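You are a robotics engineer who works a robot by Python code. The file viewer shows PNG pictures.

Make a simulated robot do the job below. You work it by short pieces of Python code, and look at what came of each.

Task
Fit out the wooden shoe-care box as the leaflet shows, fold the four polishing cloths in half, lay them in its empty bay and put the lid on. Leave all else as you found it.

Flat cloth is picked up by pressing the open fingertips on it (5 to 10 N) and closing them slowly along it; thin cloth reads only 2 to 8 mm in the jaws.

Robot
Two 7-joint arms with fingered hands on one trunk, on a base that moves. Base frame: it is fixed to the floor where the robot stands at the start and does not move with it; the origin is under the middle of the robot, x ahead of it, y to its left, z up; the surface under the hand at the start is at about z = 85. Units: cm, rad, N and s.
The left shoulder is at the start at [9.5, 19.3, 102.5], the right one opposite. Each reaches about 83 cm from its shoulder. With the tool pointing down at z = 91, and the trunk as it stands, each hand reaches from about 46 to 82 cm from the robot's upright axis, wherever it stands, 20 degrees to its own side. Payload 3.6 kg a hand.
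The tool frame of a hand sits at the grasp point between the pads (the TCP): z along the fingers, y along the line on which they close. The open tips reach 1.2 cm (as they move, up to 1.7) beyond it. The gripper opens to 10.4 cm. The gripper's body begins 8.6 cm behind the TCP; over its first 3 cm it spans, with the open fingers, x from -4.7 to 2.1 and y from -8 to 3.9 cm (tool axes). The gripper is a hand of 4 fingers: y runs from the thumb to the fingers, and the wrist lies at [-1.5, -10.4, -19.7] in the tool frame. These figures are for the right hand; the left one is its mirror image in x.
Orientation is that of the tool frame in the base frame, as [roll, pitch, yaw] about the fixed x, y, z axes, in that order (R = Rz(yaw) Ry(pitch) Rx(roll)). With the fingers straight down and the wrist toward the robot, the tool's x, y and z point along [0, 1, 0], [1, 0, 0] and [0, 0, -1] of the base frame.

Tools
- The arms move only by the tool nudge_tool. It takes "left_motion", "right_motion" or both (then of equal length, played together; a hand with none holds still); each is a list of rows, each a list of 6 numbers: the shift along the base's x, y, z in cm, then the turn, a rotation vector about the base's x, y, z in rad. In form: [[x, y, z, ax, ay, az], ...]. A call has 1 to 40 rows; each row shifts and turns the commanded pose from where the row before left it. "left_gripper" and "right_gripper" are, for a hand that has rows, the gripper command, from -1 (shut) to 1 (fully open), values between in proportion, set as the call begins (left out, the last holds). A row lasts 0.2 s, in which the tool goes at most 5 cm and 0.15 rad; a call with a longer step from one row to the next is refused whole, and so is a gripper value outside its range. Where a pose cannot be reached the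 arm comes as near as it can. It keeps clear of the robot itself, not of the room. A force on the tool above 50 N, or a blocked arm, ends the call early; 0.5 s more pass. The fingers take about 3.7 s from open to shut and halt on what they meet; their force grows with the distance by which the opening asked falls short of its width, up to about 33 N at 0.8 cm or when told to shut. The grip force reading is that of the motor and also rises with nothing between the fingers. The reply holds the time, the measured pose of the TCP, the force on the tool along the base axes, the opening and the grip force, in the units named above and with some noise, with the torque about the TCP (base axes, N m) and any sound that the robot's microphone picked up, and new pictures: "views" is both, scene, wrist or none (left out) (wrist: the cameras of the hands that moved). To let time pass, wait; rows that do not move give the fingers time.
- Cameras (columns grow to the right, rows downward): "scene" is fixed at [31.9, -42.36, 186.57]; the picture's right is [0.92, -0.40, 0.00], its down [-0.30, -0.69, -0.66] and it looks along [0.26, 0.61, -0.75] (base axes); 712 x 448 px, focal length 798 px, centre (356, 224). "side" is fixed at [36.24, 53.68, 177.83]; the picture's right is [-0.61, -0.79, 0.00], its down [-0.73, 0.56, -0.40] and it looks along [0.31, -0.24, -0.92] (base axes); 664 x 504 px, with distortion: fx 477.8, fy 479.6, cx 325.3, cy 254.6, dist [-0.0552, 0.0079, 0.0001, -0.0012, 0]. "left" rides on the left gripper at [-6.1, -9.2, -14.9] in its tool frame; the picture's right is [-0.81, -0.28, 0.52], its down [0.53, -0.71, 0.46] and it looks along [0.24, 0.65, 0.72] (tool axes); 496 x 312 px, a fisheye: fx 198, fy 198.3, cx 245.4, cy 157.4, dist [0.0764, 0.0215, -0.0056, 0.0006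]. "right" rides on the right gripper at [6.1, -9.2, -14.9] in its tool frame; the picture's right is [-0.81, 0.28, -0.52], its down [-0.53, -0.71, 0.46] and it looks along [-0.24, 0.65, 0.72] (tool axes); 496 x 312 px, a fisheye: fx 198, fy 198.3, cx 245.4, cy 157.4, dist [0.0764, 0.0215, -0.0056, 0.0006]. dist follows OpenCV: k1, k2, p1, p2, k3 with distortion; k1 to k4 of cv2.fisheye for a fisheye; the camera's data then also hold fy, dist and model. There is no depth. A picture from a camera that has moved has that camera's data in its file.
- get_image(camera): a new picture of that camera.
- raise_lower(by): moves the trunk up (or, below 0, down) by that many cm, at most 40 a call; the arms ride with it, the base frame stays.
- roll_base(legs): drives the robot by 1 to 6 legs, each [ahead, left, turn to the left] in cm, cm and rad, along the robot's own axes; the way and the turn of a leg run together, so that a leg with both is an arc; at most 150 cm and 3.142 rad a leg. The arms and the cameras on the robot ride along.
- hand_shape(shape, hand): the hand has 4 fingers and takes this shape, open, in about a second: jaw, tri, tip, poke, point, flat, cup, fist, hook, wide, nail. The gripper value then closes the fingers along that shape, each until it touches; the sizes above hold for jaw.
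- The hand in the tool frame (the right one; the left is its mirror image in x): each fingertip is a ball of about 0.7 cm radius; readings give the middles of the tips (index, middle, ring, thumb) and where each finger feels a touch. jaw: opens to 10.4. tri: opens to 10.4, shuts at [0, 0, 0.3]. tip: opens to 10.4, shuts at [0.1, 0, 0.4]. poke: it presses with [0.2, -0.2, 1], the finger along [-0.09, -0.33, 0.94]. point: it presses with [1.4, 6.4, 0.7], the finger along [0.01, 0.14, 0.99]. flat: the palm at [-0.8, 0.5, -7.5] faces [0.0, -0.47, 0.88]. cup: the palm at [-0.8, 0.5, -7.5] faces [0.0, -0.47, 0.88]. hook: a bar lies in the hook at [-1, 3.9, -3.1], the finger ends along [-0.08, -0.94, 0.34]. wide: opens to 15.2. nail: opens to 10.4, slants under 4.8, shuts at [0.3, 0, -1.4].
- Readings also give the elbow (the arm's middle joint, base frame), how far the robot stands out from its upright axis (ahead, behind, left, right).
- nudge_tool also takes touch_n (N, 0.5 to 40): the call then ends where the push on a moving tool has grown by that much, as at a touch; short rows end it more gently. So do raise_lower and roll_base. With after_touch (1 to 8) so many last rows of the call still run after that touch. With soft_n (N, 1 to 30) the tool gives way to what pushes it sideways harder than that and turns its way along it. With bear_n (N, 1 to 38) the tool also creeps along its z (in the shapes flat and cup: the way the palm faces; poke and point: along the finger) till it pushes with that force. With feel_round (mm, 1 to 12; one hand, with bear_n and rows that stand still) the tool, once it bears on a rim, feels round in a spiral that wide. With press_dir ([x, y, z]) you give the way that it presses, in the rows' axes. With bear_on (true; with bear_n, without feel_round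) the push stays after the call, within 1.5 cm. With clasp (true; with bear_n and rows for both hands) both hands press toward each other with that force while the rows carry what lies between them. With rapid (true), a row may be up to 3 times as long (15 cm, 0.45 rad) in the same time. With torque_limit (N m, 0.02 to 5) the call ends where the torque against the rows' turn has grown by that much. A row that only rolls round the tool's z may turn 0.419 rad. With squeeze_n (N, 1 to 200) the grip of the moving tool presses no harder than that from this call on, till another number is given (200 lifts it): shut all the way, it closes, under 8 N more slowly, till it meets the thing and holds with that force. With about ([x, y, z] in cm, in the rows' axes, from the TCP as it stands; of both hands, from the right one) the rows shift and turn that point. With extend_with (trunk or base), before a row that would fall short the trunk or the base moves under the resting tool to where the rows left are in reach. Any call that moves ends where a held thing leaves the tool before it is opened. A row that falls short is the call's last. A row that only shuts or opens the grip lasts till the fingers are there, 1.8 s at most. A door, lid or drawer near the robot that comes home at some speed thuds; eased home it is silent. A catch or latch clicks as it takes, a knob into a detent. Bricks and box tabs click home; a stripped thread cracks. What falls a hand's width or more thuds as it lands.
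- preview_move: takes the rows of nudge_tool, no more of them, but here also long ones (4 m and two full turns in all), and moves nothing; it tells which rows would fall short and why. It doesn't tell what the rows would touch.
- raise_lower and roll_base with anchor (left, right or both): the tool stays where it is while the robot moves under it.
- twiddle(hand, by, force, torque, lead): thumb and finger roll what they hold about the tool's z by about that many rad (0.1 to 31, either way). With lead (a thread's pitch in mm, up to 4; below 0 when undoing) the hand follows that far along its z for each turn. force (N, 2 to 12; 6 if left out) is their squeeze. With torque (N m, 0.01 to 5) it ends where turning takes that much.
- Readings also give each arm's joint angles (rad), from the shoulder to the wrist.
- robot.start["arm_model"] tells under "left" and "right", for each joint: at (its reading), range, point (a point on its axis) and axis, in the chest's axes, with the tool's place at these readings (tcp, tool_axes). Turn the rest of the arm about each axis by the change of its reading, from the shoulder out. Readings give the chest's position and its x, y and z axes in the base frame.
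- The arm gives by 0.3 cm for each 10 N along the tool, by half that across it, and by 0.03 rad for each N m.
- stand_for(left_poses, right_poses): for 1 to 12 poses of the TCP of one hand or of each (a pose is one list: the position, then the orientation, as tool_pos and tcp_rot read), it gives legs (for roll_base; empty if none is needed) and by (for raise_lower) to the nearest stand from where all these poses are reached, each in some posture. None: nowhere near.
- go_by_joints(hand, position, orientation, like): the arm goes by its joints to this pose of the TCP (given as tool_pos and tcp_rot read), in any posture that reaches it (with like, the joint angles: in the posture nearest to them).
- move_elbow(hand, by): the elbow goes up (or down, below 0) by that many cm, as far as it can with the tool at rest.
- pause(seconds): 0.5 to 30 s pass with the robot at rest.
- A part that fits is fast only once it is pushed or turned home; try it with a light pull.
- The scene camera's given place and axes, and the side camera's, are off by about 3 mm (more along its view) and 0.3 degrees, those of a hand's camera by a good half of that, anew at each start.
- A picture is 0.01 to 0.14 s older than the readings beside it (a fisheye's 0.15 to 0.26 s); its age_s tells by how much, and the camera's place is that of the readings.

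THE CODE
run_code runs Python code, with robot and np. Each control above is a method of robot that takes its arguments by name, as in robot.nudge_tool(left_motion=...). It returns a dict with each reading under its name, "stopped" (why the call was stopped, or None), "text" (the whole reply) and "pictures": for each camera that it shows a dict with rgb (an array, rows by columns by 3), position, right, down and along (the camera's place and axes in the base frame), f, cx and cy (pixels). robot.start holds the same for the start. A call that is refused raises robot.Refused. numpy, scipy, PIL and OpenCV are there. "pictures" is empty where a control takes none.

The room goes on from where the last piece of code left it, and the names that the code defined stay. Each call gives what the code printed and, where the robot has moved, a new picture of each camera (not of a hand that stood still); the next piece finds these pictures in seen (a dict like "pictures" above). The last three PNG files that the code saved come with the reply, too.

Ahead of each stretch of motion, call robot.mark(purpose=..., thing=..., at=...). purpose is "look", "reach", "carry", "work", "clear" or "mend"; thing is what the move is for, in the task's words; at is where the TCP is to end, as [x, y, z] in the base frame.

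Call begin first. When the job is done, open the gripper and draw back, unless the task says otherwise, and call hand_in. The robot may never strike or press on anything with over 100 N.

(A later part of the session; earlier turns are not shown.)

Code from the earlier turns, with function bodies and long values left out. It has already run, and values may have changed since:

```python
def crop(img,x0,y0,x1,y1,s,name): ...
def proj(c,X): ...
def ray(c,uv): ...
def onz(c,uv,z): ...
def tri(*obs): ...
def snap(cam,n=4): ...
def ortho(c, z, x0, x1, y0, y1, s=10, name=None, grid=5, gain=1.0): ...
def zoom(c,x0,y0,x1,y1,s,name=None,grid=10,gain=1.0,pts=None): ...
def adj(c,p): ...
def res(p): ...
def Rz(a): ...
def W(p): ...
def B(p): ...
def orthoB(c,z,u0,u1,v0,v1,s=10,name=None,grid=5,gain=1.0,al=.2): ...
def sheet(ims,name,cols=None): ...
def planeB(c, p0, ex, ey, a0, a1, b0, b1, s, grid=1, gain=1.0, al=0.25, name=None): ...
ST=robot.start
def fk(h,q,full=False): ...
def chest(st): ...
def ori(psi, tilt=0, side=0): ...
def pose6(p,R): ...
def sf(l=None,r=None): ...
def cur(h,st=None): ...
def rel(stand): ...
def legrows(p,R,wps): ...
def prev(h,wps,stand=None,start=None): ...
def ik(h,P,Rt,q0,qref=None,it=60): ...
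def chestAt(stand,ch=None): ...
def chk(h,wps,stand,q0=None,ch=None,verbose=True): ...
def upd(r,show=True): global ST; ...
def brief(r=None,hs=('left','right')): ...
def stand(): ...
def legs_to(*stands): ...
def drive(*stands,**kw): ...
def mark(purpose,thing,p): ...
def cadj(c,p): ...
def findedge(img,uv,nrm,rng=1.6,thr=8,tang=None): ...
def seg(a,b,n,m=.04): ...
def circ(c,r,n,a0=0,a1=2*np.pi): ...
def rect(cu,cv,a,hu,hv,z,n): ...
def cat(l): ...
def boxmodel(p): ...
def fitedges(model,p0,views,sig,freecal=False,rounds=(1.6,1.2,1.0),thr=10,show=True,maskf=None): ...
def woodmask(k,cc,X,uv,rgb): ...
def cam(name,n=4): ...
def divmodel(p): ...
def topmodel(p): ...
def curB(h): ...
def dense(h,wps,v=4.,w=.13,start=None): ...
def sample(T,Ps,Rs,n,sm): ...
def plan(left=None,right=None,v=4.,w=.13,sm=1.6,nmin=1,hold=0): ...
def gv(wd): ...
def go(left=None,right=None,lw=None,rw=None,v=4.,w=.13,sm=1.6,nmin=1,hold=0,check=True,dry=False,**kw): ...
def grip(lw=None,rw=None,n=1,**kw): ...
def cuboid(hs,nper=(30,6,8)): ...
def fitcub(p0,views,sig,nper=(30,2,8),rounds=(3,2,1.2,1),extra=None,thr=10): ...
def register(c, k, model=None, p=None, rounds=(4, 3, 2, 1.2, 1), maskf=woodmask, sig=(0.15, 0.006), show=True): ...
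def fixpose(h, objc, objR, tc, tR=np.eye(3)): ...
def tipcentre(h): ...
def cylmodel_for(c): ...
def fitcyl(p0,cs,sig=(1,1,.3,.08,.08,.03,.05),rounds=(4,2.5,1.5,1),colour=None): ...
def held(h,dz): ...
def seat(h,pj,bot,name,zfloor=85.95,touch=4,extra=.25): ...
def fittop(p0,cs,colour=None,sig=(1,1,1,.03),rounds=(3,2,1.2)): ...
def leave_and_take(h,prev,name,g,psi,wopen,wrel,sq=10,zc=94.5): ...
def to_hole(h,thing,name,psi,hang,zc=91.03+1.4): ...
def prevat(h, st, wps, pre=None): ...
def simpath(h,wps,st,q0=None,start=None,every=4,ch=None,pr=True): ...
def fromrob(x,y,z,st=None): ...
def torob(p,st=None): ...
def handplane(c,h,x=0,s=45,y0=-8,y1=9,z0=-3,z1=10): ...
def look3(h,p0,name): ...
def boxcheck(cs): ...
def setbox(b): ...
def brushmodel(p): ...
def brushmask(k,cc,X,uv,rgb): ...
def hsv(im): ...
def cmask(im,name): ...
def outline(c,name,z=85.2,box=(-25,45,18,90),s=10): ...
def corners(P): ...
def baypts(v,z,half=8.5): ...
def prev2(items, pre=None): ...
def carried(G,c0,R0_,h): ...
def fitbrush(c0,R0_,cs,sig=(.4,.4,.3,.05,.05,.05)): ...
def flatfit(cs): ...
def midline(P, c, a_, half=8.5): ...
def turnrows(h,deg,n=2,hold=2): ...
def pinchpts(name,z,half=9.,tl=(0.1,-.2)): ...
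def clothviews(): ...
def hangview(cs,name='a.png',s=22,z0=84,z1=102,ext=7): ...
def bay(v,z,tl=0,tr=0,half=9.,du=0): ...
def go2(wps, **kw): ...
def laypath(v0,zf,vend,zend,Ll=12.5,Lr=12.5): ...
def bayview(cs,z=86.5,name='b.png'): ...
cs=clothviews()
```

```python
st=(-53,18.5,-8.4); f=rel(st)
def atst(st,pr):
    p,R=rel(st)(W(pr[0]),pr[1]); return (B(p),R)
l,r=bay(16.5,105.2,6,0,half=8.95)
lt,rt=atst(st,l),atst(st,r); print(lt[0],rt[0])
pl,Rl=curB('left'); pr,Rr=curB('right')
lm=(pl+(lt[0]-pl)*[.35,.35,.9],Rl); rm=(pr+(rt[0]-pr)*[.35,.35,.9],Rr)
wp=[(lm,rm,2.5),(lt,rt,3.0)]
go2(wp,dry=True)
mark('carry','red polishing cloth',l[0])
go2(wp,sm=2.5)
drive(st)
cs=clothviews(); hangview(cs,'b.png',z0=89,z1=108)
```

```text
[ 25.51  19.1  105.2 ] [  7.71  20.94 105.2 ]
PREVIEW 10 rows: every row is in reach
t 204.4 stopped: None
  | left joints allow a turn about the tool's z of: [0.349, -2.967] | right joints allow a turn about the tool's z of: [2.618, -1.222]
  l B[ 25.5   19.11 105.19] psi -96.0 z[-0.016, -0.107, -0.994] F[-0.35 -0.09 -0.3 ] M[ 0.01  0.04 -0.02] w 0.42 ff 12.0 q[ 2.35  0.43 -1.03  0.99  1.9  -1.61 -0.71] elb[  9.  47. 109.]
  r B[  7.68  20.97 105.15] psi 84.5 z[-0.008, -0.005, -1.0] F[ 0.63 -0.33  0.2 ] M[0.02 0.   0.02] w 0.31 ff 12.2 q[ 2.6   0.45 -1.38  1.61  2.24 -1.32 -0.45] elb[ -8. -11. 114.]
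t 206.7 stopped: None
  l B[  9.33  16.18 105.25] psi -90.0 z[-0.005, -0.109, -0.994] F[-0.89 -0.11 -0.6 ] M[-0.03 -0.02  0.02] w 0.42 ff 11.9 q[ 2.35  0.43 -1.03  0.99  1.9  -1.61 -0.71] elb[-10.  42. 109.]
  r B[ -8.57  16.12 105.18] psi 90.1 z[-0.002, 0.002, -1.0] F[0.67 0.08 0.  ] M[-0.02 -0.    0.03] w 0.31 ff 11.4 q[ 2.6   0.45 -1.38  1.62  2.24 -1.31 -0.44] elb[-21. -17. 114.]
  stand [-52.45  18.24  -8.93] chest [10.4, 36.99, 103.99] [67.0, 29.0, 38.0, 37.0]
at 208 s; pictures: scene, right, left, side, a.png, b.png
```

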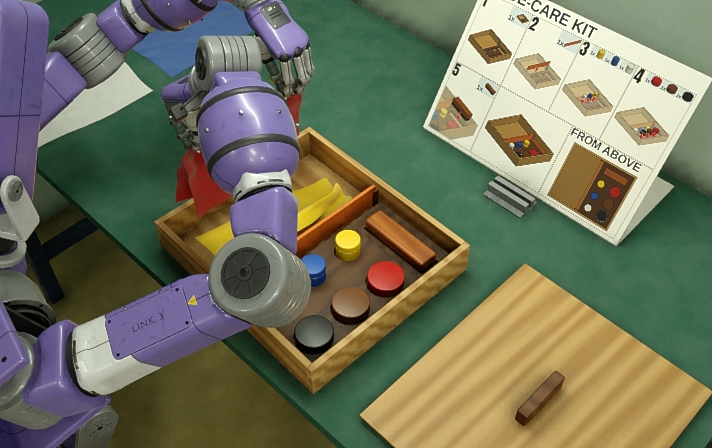

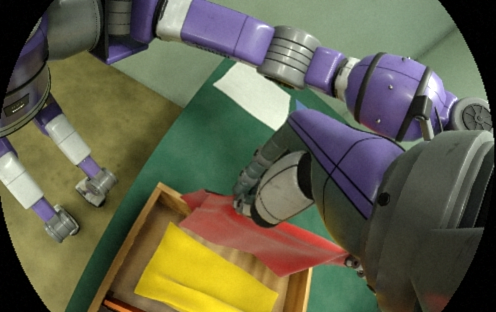

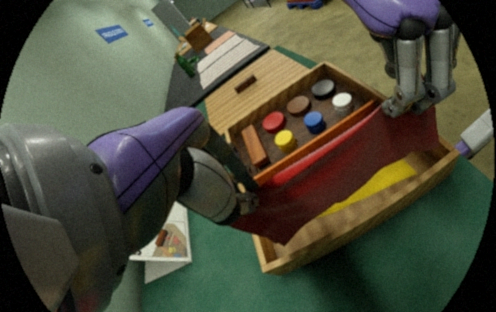

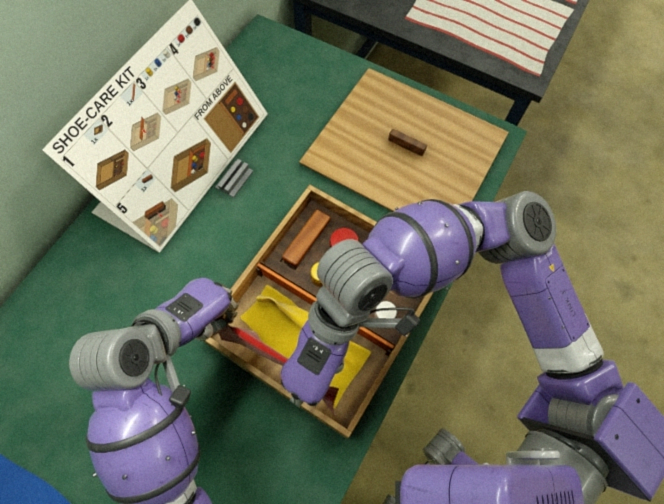

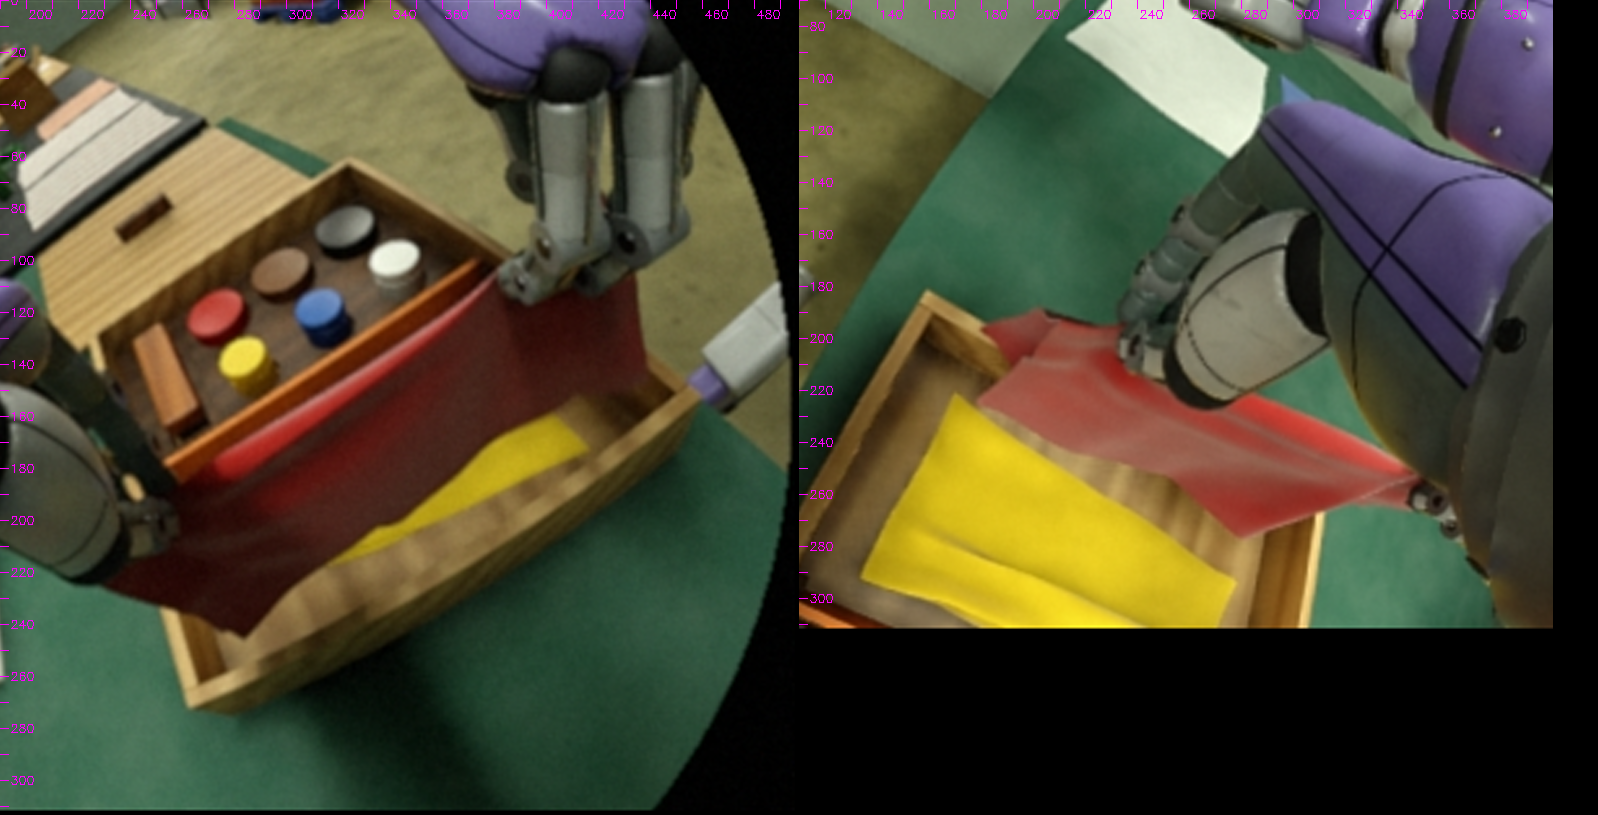

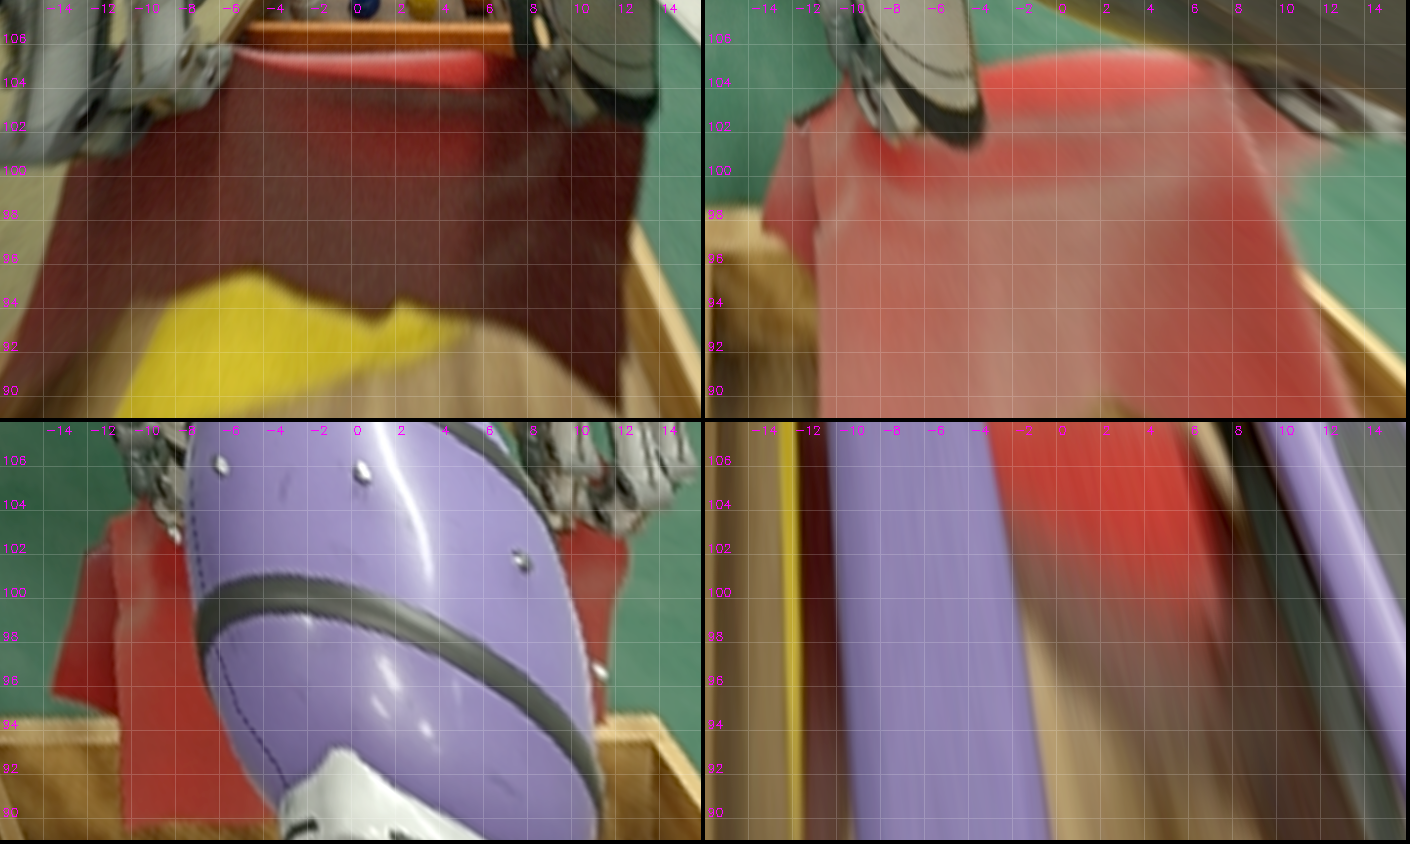

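```python
def lay(prof,tl=(6,20),tr=(0,-10),half=8.95,du=0,sp=1.6):
    out=[]; n=len(prof)
    for i,(v,z) in enumerate(prof):
        s_=max(0,(i-1)/(n-2)); l,r=bay(v-.25,z,tl[0]+(tl[1]-tl[0])*s_,tr[0]+(tr[1]-tr[0])*s_,half=half,du=du); out.append((l,r,sp))
    return out
prof=[(16.5,101.3),(18.3,99.6),(16.6,98.4),(15.6,96.9),(13.3,95.6),(10.9,94.0),(8.6,92.2),(6.8,90.4),(5.4,88.8)]
wp=lay(prof)
chk('left',[x[0] for x in wp[::2]],stand())
mark('work','red polishing cloth',wp[-1][0][0])
go2(wp,w=.1)
cs=clothviews(); bayview([cs[0],cs[1],cs[3]],86.7,'b.png')
```

```text
[  9.23  16.57 101.3 ] q [ 2.27  0.49 -1.03  1.1   1.88 -1.55 -0.7 ] err 0.0 elbow [-10.  44. 106.]
[ 9.23 16.67 98.4 ] q [ 2.19  0.53 -1.02  1.18  1.88 -1.48 -0.71] err 0.0 elbow [-10.  45. 104.]
[ 9.26 13.37 95.6 ] q [ 2.11  0.51 -1.02  1.22  1.87 -1.36 -0.71] err 0.0 elbow [-10.  44. 101.]
[ 9.29  8.67 92.2 ] q [ 2.03  0.44 -1.03  1.22  1.84 -1.23 -0.73] err 0.0 elbow [-10.  42.  99.]
[ 9.32  5.47 88.8 ] q [ 1.94  0.39 -1.02  1.2   1.83 -1.12 -0.78] err 0.0 elbow [-10.  41.  96.]
t 211.5 stopped: None
  | left joints allow a turn about the tool's z of: [0.698, -3.142] | right joints allow a turn about the tool's z of: [3.491, -2.618]
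  l B[ 9.3   5.42 88.83] psi -89.5 z[0.005, -0.342, -0.94] F[-1.01  0.15 -0.2 ] M[-0.05 -0.05  0.03] w 0.42 ff 12.0 q[ 1.93  0.39 -1.    1.21  1.81 -1.13 -0.78] elb[-10.  41.  96.]
  r B[-8.56  5.35 88.78] psi 90.7 z[0.0, -0.17, -0.985] F[ 0.73 -0.05  0.5 ] M[-0.01  0.01  0.02] w 0.00 ff 11.7 q[ 2.39  0.73 -1.57  1.9   2.   -1.25 -0.59] elb[-24. -24. 107.]
at 212 s; pictures: scene, right, left, side, a.png, b.png
```

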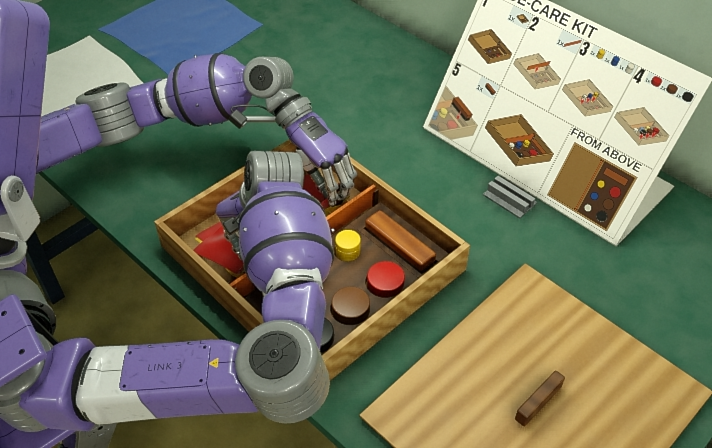

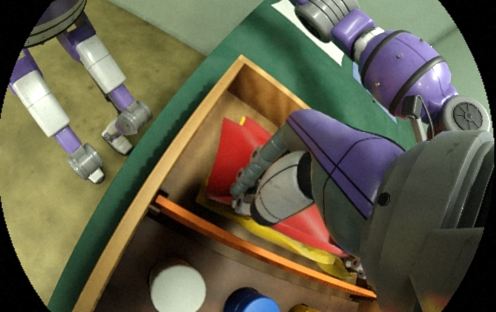

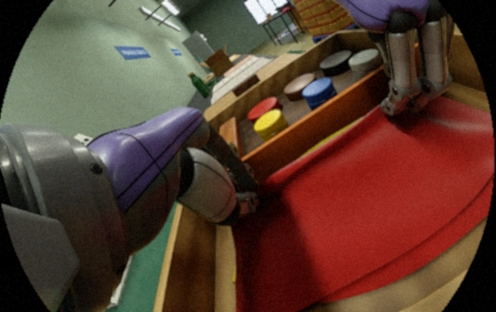

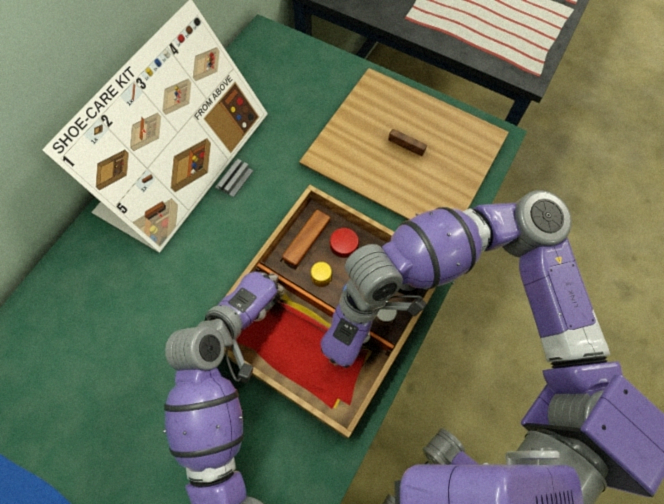

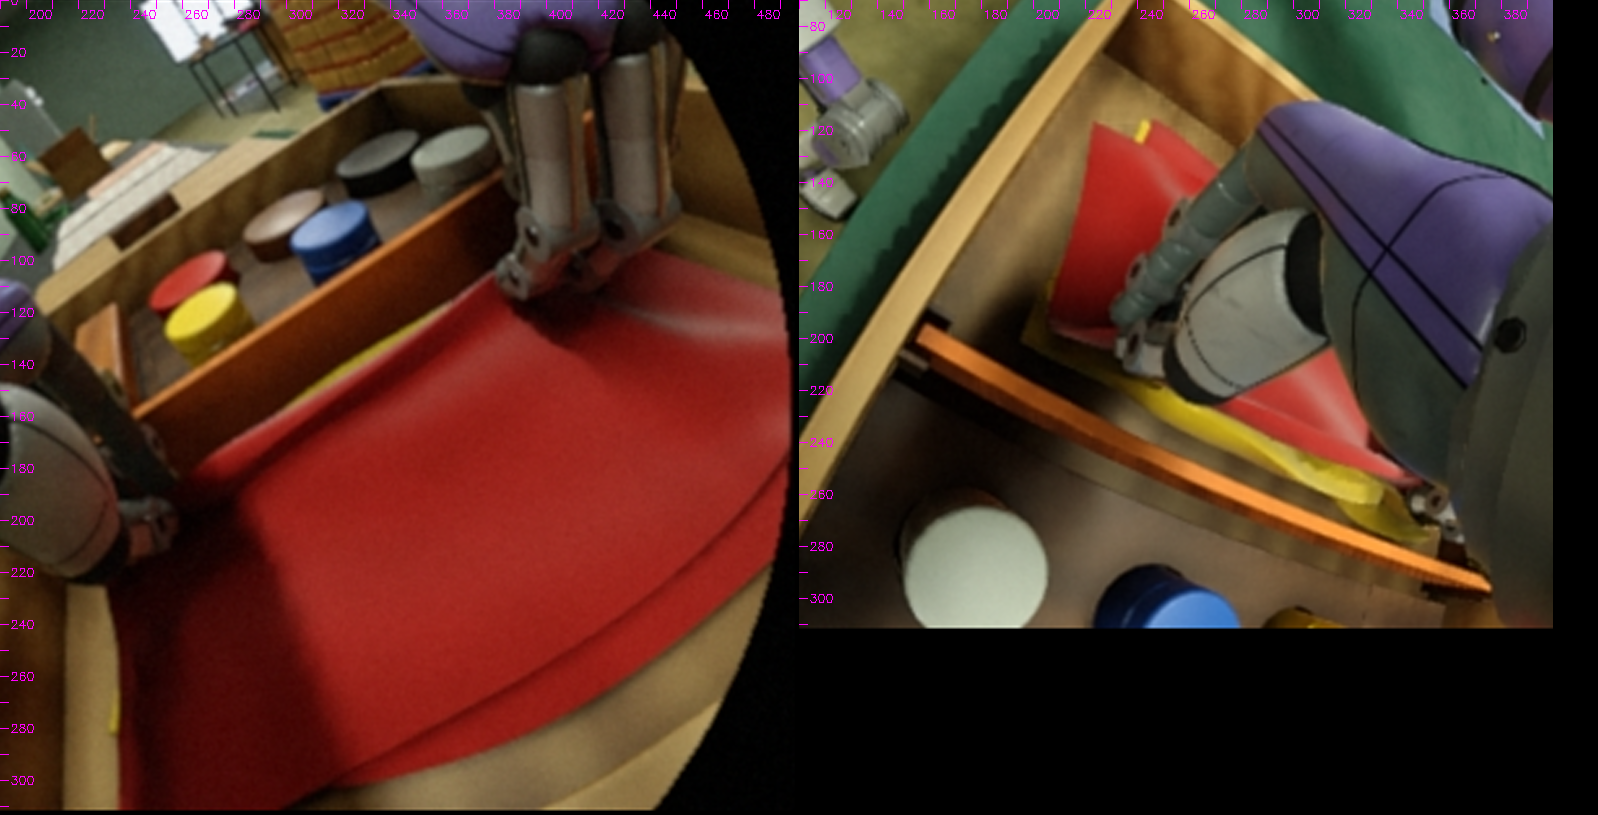

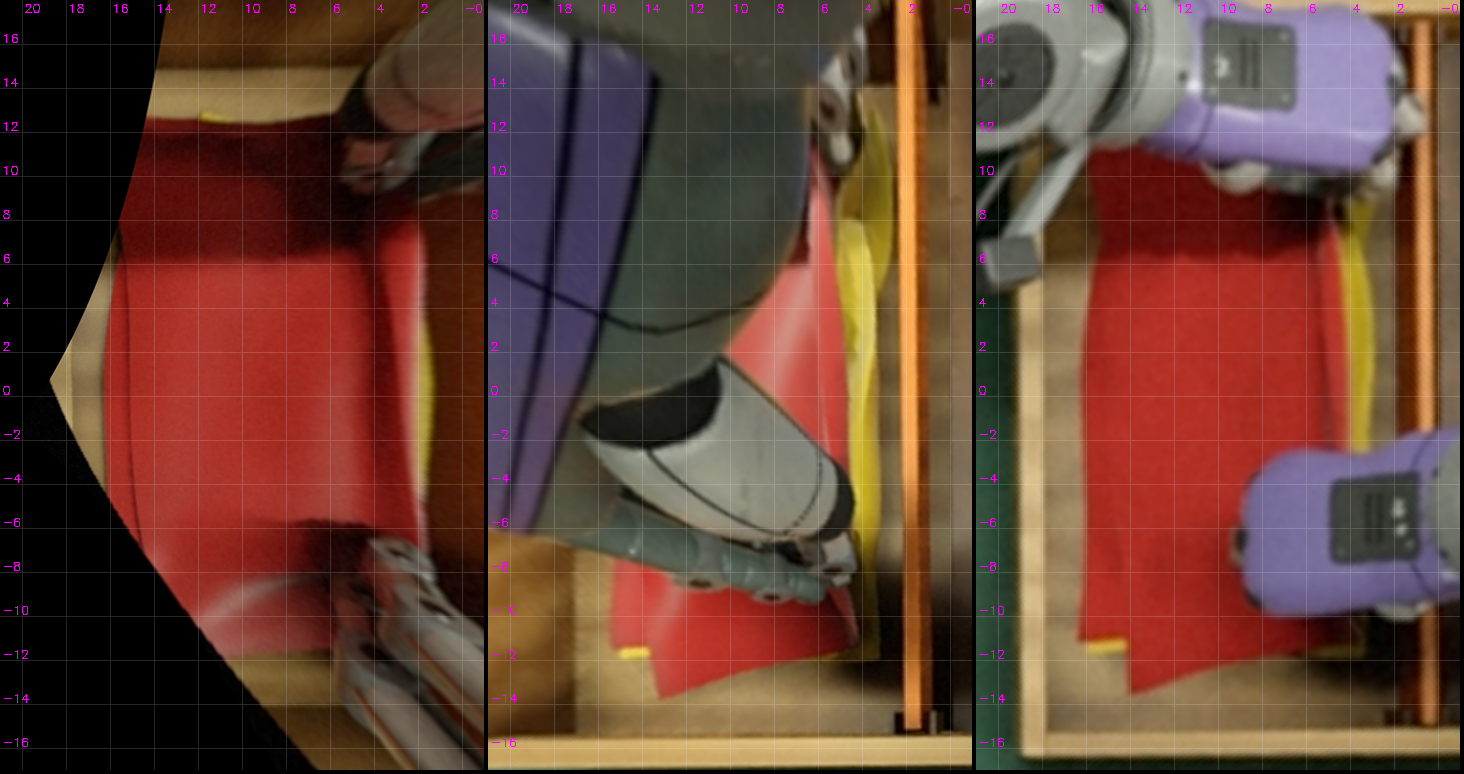

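```python
def release(zup=101,vup=8):
    pl,Rl=curB('left'); pr,Rr=curB('right')
    l1=(pl+[0,0,0.3],Rl); r1=(pr+[0,0.2,0.2],Rr)
    l2=(pl+[0,0,3.5],Rl); r2=(pr+[0,0.2,3.5],Rr)
    l3,r3=bay(vup,zup,3,0)
    go2([(l1,r1,0.1),(l2,r2,1.2),(l3,r3,3.5)],lw=2.2,rw=2.0,w=.1)
mark('clear','red polishing cloth',bay(8,101)[0][0])
release()
cs=clothviews(); bayview([cs[0],cs[1],cs[3]],87,'b.png')
```

```text
t 214.8 stopped: None
  | left joints allow a turn about the tool's z of: [0.349, -2.618] | right joints allow a turn about the tool's z of: [3.142, -1.92]
  l B[  9.34   8.41 100.99] psi -89.5 z[-0.005, -0.053, -0.999] F[-0.12  0.26  0.3 ] M[-0.01 -0.03  0.02] w 2.29 ff 0.1 q[ 2.32  0.26 -1.09  0.94  1.8  -1.51 -0.66] elb[ -9.  37. 108.]
  r B[ -8.7    8.21 101.03] psi 90.4 z[-0.002, -0.006, -1.0] F[ 0.05 -0.44  0.  ] M[0.08 0.   0.01] w 1.82 ff 0.1 q[ 2.53  0.68 -1.41  1.75  2.24 -1.33 -0.58] elb[-24. -23. 111.]
at 215 s; pictures: scene, right, left, side, a.png, b.png
```

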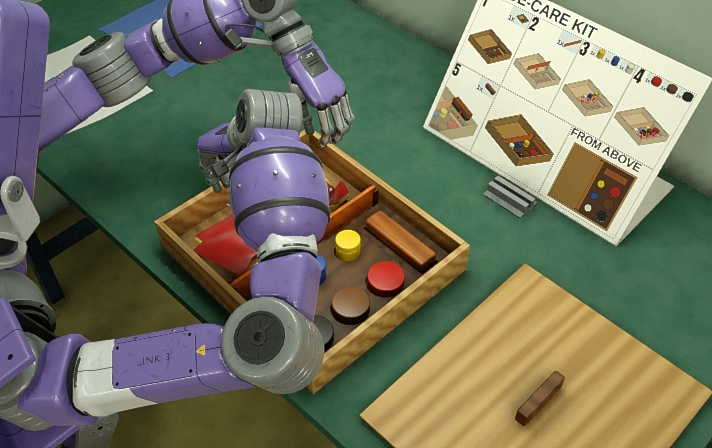

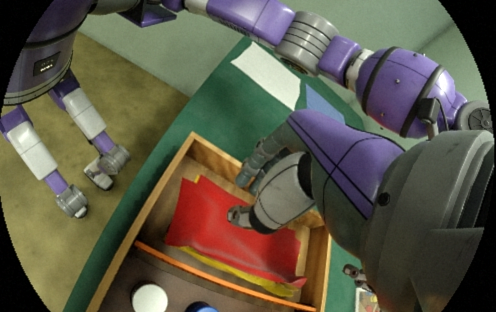

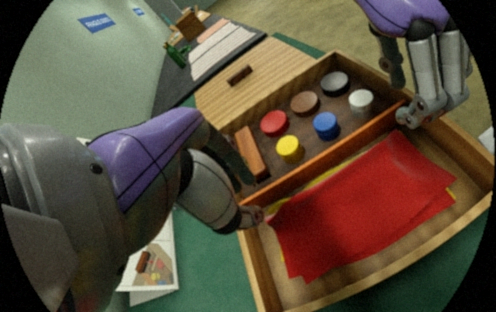

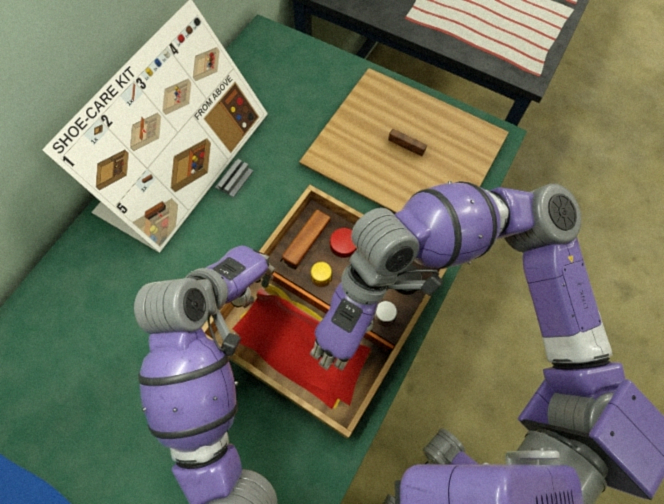

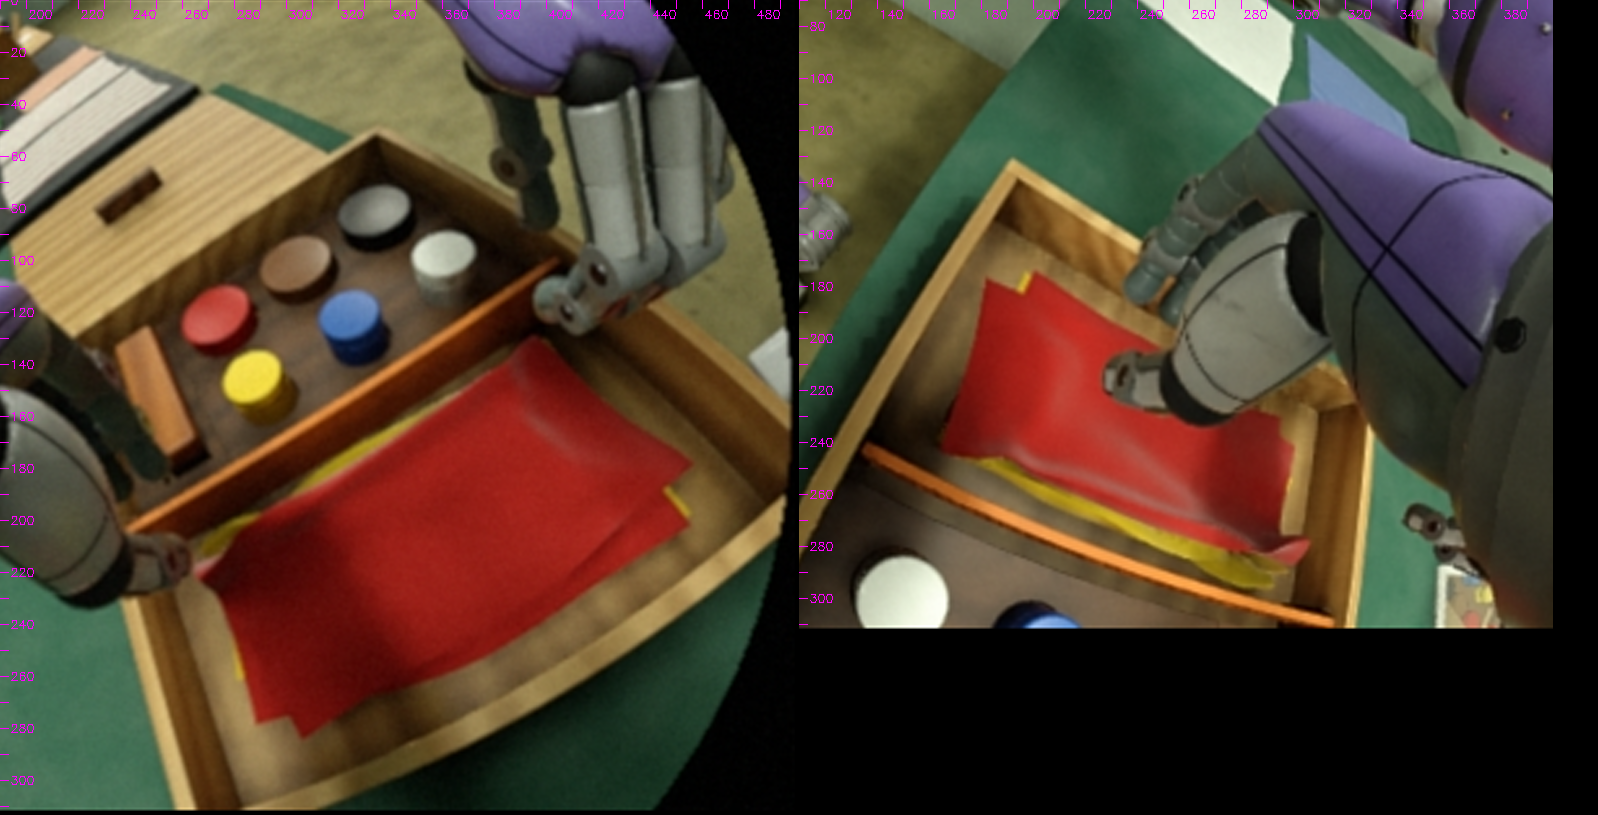

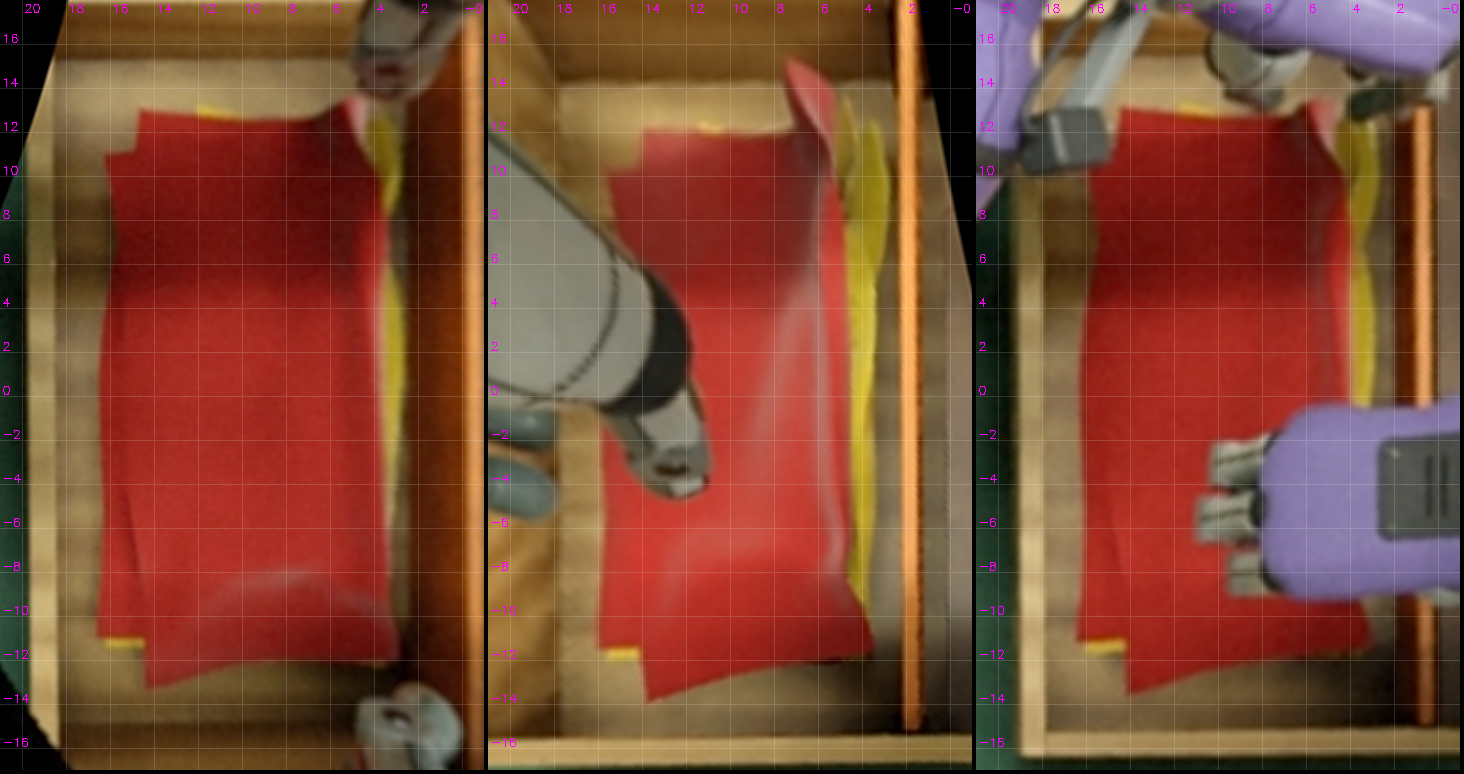

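```python
sheet([zoom(cs[0],250,195,320,290,7,gain=1.4),zoom(cs[1],255,225,315,300,8,gain=1.4),zoom(cs[3],225,275,295,345,7,gain=1.4)],'c.png',3)
for nm,obs in [('far fold',[(cs[0],(260,219)),(cs[1],(306.5,276.5))]),('near fold',[(cs[0],(397.5,129)),(cs[1],(164.5,242))]),('near top corner',[(cs[0],(456.5,178.5)),(cs[1],(182,177))]),('near bottom corner',[(cs[0],(455.5,202)),(cs[1],(200.5,174))])]:
    X,e=tri(*obs); print(nm,B(X).round(2),e)
for nm in ['white','blue']:
  for st in ([(-55,56,-12),(-52,54,-5),(-50,58,-15)] if nm=='white' else [(-36,56,-15),(-37,56,-12),(-36,54,-15)]):
    l,r=pinchpts(nm,86.3); l2,r2=pinchpts(nm,100)
    print(nm,st); prev2([(st,l2,r2),(st,l,r)])
    chk('left',[l2,l],st); chk('right',[r2,r],st)
```

```text
far fold [12.41  6.46 90.45] [array([4.1, 1.3]), array([2.7, 2.4])]
near fold [-11.72   3.57  87.72] [array([-0.4,  0. ]), array([-0.2, -0.5])]
near top corner [-13.85  14.27  85.97] [array([0., 0.]), array([-0.,  0.])]
near bottom corner [-11.39  16.6   86.03] [array([-0.2,  0. ]), array([-0. , -0.2])]
white (-55, 56, -12)
   every row is in reach
[  2.45  66.04 100.  ] q [ 2.2   0.88 -0.97  1.42  1.95 -1.69 -0.69] err 0.0 elbow [-16.  90. 104.]
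[ 2.45 66.04 86.3 ] q [ 1.9   0.98 -1.02  1.59  1.87 -1.42 -0.81] err 0.0 elbow [-18.  93.  98.]
[-15.55  66.36 100.  ] q [ 2.63  0.12 -1.47  1.67  2.12 -1.04 -0.2 ] err 0.0 elbow [-22.  28. 116.]
[-15.55  66.36  86.3 ] q [ 2.46  0.12 -1.71  1.82  1.88 -0.77 -0.14] err 0.0 elbow [-20.  28. 110.]
white (-52, 54, -5)
   every row is in reach
[  2.45  66.04 100.  ] q [ 2.2   0.79 -0.98  1.47  1.97 -1.68 -0.68] err 0.0 elbow [-16.  91. 104.]
[ 2.45 66.04 86.3 ] q [ 1.91  0.89 -1.03  1.63  1.86 -1.44 -0.8 ] err 0.0 elbow [-18.  93.  98.]
[-15.55  66.36 100.  ] q [ 2.69  0.23 -1.5   1.84  2.07 -0.98 -0.01] err 0.0 elbow [-17.  27. 117.]
[-15.55  66.36  86.3 ] q [ 2.54  0.21 -1.77  2.    1.75 -0.69  0.12] err 0.0 elbow [-15.  28. 112.]
white (-50, 58, -15)
   every row is in reach
[  2.45  66.04 100.  ] q [ 2.16  1.03 -0.93  1.71  2.   -1.62 -0.51] err 0.0 elbow [-12.  94. 103.]
[ 2.45 66.04 86.3 ] q [ 1.84  1.15 -1.    1.87  1.89 -1.32 -0.66] err 0.0 elbow [-15.  97.  99.]
[-15.55  66.36 100.  ] q [ 2.67  0.16 -1.45  1.85  2.13 -0.98 -0.1 ] err 0.0 elbow [-20.  28. 117.]
[-15.55  66.36  86.3 ] q [ 2.53  0.14 -1.73  2.01  1.82 -0.7   0.  ] err 0.0 elbow [-18.  28. 112.]
blue (-36, 56, -15)
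   every row is in reach
[ 31.28  68.28 100.  ] q [ 2.32  0.73 -1.04  0.85  1.81 -1.76 -0.98] err 0.0 elbow [  7.  84. 107.]
[31.28 68.28 86.3 ] q [ 2.01  0.85 -1.04  1.07  1.83 -1.51 -1.03] err 0.0 elbow [ 5. 87. 99.]
[ 13.32  67.02 100.  ] q [ 2.53 -0.16 -1.44  1.04  2.2  -1.29 -0.67] err 0.0 elbow [ -2.  35. 113.]
[13.32 67.02 86.3 ] q [ 2.31 -0.1  -1.6   1.23  2.07 -1.04 -0.68] err 0.0 elbow [ -1.  33. 106.]
blue (-37, 56, -12)
   every row is in reach
[ 31.28  68.28 100.  ] q [ 2.37  0.58 -1.07  0.64  1.79 -1.77 -1.08] err 0.0 elbow [  6.  82. 108.]
[31.28 68.28 86.3 ] q [ 2.05  0.71 -1.06  0.92  1.81 -1.53 -1.1 ] err 0.0 elbow [  5.  86. 100.]
[ 13.32  67.02 100.  ] q [ 2.53 -0.1  -1.45  1.05  2.19 -1.29 -0.66] err 0.0 elbow [ -2.  35. 112.]
[13.32 67.02 86.3 ] q [ 2.31 -0.04 -1.6   1.24  2.06 -1.05 -0.67] err 0.0 elbow [ -1.  33. 106.]
blue (-36, 54, -15)
   every row is in reach
[ 31.28  68.28 100.  ] q [ 2.33  0.75 -1.04  0.82  1.81 -1.79 -1.02] err 0.0 elbow [  6.  83. 107.]
[31.28 68.28 86.3 ] q [ 2.    0.87 -1.03  1.05  1.84 -1.53 -1.07] err 0.0 elbow [  5.  86. 100.]
[ 13.32  67.02 100.  ] q [ 2.54 -0.23 -1.44  0.97  2.2  -1.29 -0.67] err 0.0 elbow [ -2.  35. 113.]
[13.32 67.02 86.3 ] q [ 2.32 -0.16 -1.6   1.17  2.07 -1.04 -0.67] err 0.0 elbow [ -1.  33. 106.]
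at 215 s; pictures: scene, side, c.png
```

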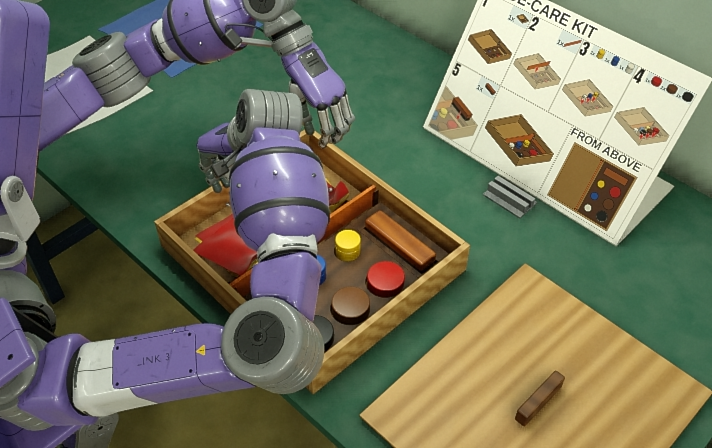

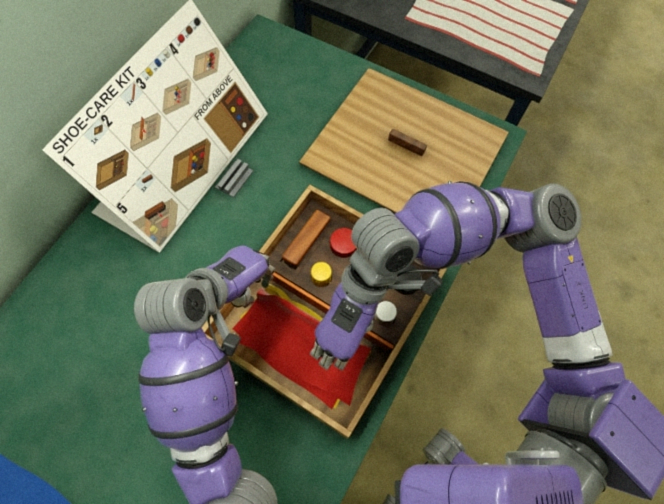

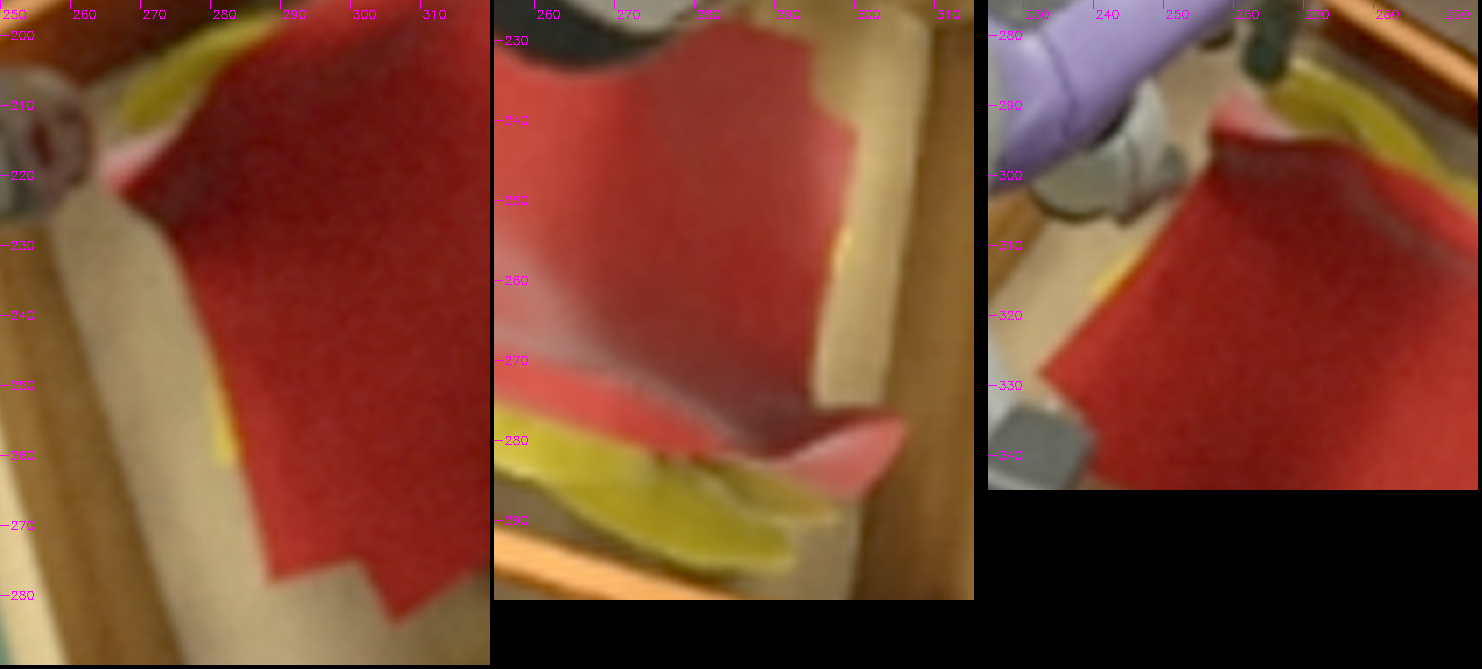

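```python
nm='white'
for st in [(-52.5,40,-4),(-52.5,44,-4),(-52.5,40,2),(-52.5,47,-8)]:
    l,r=pinchpts(nm,86.3); l2,r2=pinchpts(nm,100)
    print(nm,st); prev2([(st,l2,r2),(st,l,r)])
    chk('left',[l2,l],st); chk('right',[r2,r],st)
```

```text
white (-52.5, 40, -4)
   every row is in reach
[  2.45  66.04 100.  ] q [ 2.21  0.94 -0.95  1.24  1.99 -1.88 -1.  ] err 0.0 elbow [-20.  81. 104.]
[ 2.45 66.04 86.3 ] q [ 1.89  1.06 -0.98  1.41  1.97 -1.6  -1.14] err 0.0 elbow [-23.  83.  99.]
[-15.55  66.36 100.  ] q [ 2.71 -0.2  -1.51  1.38  2.07 -0.98 -0.02] err 0.0 elbow [-18.  27. 117.]
[-15.55  66.36  86.3 ] q [ 2.55 -0.22 -1.76  1.55  1.86 -0.69  0.1 ] err 0.0 elbow [-16.  28. 112.]
white (-52.5, 44, -4)
   every row is in reach
[  2.45  66.04 100.  ] q [ 2.2   0.9  -0.95  1.32  2.   -1.82 -0.9 ] err 0.0 elbow [-19.  84. 104.]
[ 2.45 66.04 86.3 ] q [ 1.89  1.01 -0.99  1.48  1.94 -1.55 -1.04] err 0.0 elbow [-22.  86.  98.]
[-15.55  66.36 100.  ] q [ 2.7  -0.07 -1.51  1.54  2.06 -0.96  0.01] err 0.0 elbow [-17.  27. 117.]
[-15.55  66.36  86.3 ] q [ 2.56 -0.09 -1.77  1.7   1.82 -0.67  0.13] err 0.0 elbow [-15.  28. 113.]
white (-52.5, 40, 2)
   every row is in reach
[  2.45  66.04 100.  ] q [ 2.25  0.77 -0.98  1.14  1.97 -1.87 -1.03] err 0.0 elbow [-21.  80. 105.]
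[ 2.45 66.04 86.3 ] q [ 1.94  0.87 -1.01  1.32  1.92 -1.63 -1.15] err 0.0 elbow [-23.  83.  98.]
[-15.55  66.36 100.  ] q [ 2.71 -0.07 -1.54  1.49  2.03 -0.96  0.07] err 0.0 elbow [-16.  27. 118.]
[-15.55  66.36  86.3 ] q [ 2.57 -0.09 -1.8   1.65  1.79 -0.67  0.21] err 0.0 elbow [-14.  28. 113.]
white (-52.5, 47, -8)
   every row is in reach
[  2.45  66.04 100.  ] q [ 2.18  0.98 -0.94  1.42  2.01 -1.77 -0.82] err 0.0 elbow [-18.  86. 104.]
[ 2.45 66.04 86.3 ] q [ 1.86  1.09 -0.98  1.58  1.95 -1.49 -0.97] err 0.0 elbow [-21.  89.  98.]
[-15.55  66.36 100.  ] q [ 2.7  -0.06 -1.49  1.57  2.08 -0.97 -0.04] err 0.0 elbow [-18.  27. 117.]
[-15.55  66.36  86.3 ] q [ 2.55 -0.08 -1.75  1.73  1.84 -0.68  0.07] err 0.0 elbow [-16.  28. 112.]
at 215 s; pictures: scene, side
```

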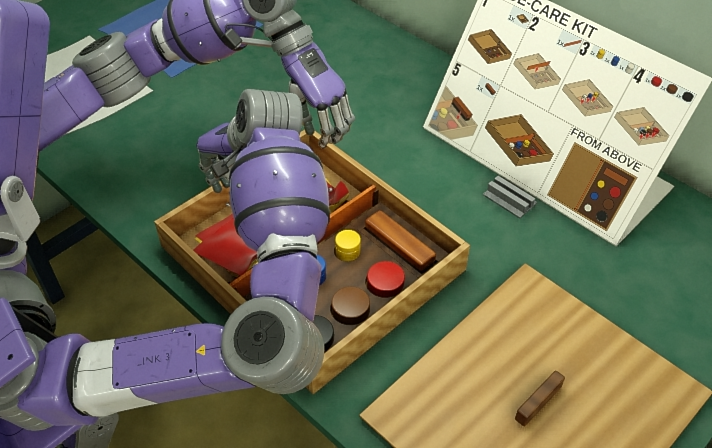

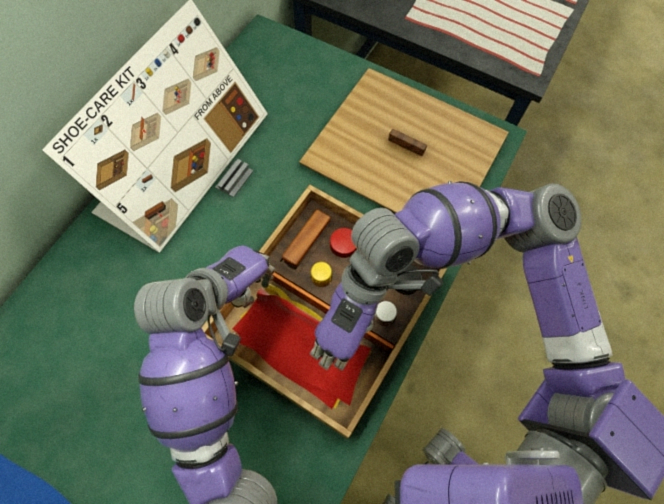

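```python
l,r=pinchpts('white',86.7)
mark('reach','white polishing cloth',l[0])
drive((-54,53,-5))
l1,r1=pinchpts('white',93); l2,r2=pinchpts('white',89.5)
go2([(l1,r1,4),(l2,r2,2.5)],lw=7.8,rw=7.8)
cs=clothviews()
sheet([orthoB(c,85.2,-23,10,50,83,16,grid=2,al=.15,gain=1.0) for c in cs[:3]],'b.png',3)
```

```text
t 218.7 stopped: None
  l B[  8.31  47.42 101.  ] psi -85.9 z[-0.0, -0.054, -0.999] F[-0.16  0.16 -0.2 ] M[-0.04 -0.02  0.  ] w 2.29 ff 0.0 q[ 2.32  0.26 -1.09  0.94  1.8  -1.51 -0.66] elb[-12.  74. 108.]
  r B[ -9.69  46.06 101.05] psi 93.9 z[-0.002, -0.006, -1.0] F[-0.28  0.1   0.4 ] M[-0.04 -0.04  0.  ] w 1.82 ff 0.0 q[ 2.53  0.68 -1.41  1.75  2.24 -1.33 -0.58] elb[-23.  14. 111.]
  stand [-53.97  53.43  -5.5 ] chest [-2.85, 70.09, 103.9] [68.0, 29.0, 33.0, 44.0]
t 221.0 stopped: None
  | left joints allow a turn about the tool's z of: [2.094, -4.014] | right joints allow a turn about the tool's z of: [2.443, -1.745]
  l B[ 2.47 66.01 89.49] psi -91.1 z[0.002, -0.004, -1.0] F[ 0.19 -0.07 -0.2 ] M[-0.01  0.03  0.  ] w 7.80 ff 0.0 q[ 1.98  0.85 -1.01  1.52  1.88 -1.51 -0.83] elb[-19.  91.  99.]
  r B[-15.6   66.36  89.47] psi 89.2 z[0.002, -0.002, -1.0] F[ 0.09 -0.03  0.2 ] M[-0.01  0.    0.02] w 8.09 ff 0.1 q[ 2.5   0.2  -1.65  1.9   1.82 -0.82  0.03] elb[-17.  27. 112.]
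at 221 s; pictures: scene, right, left, side, a.png, b.png
```

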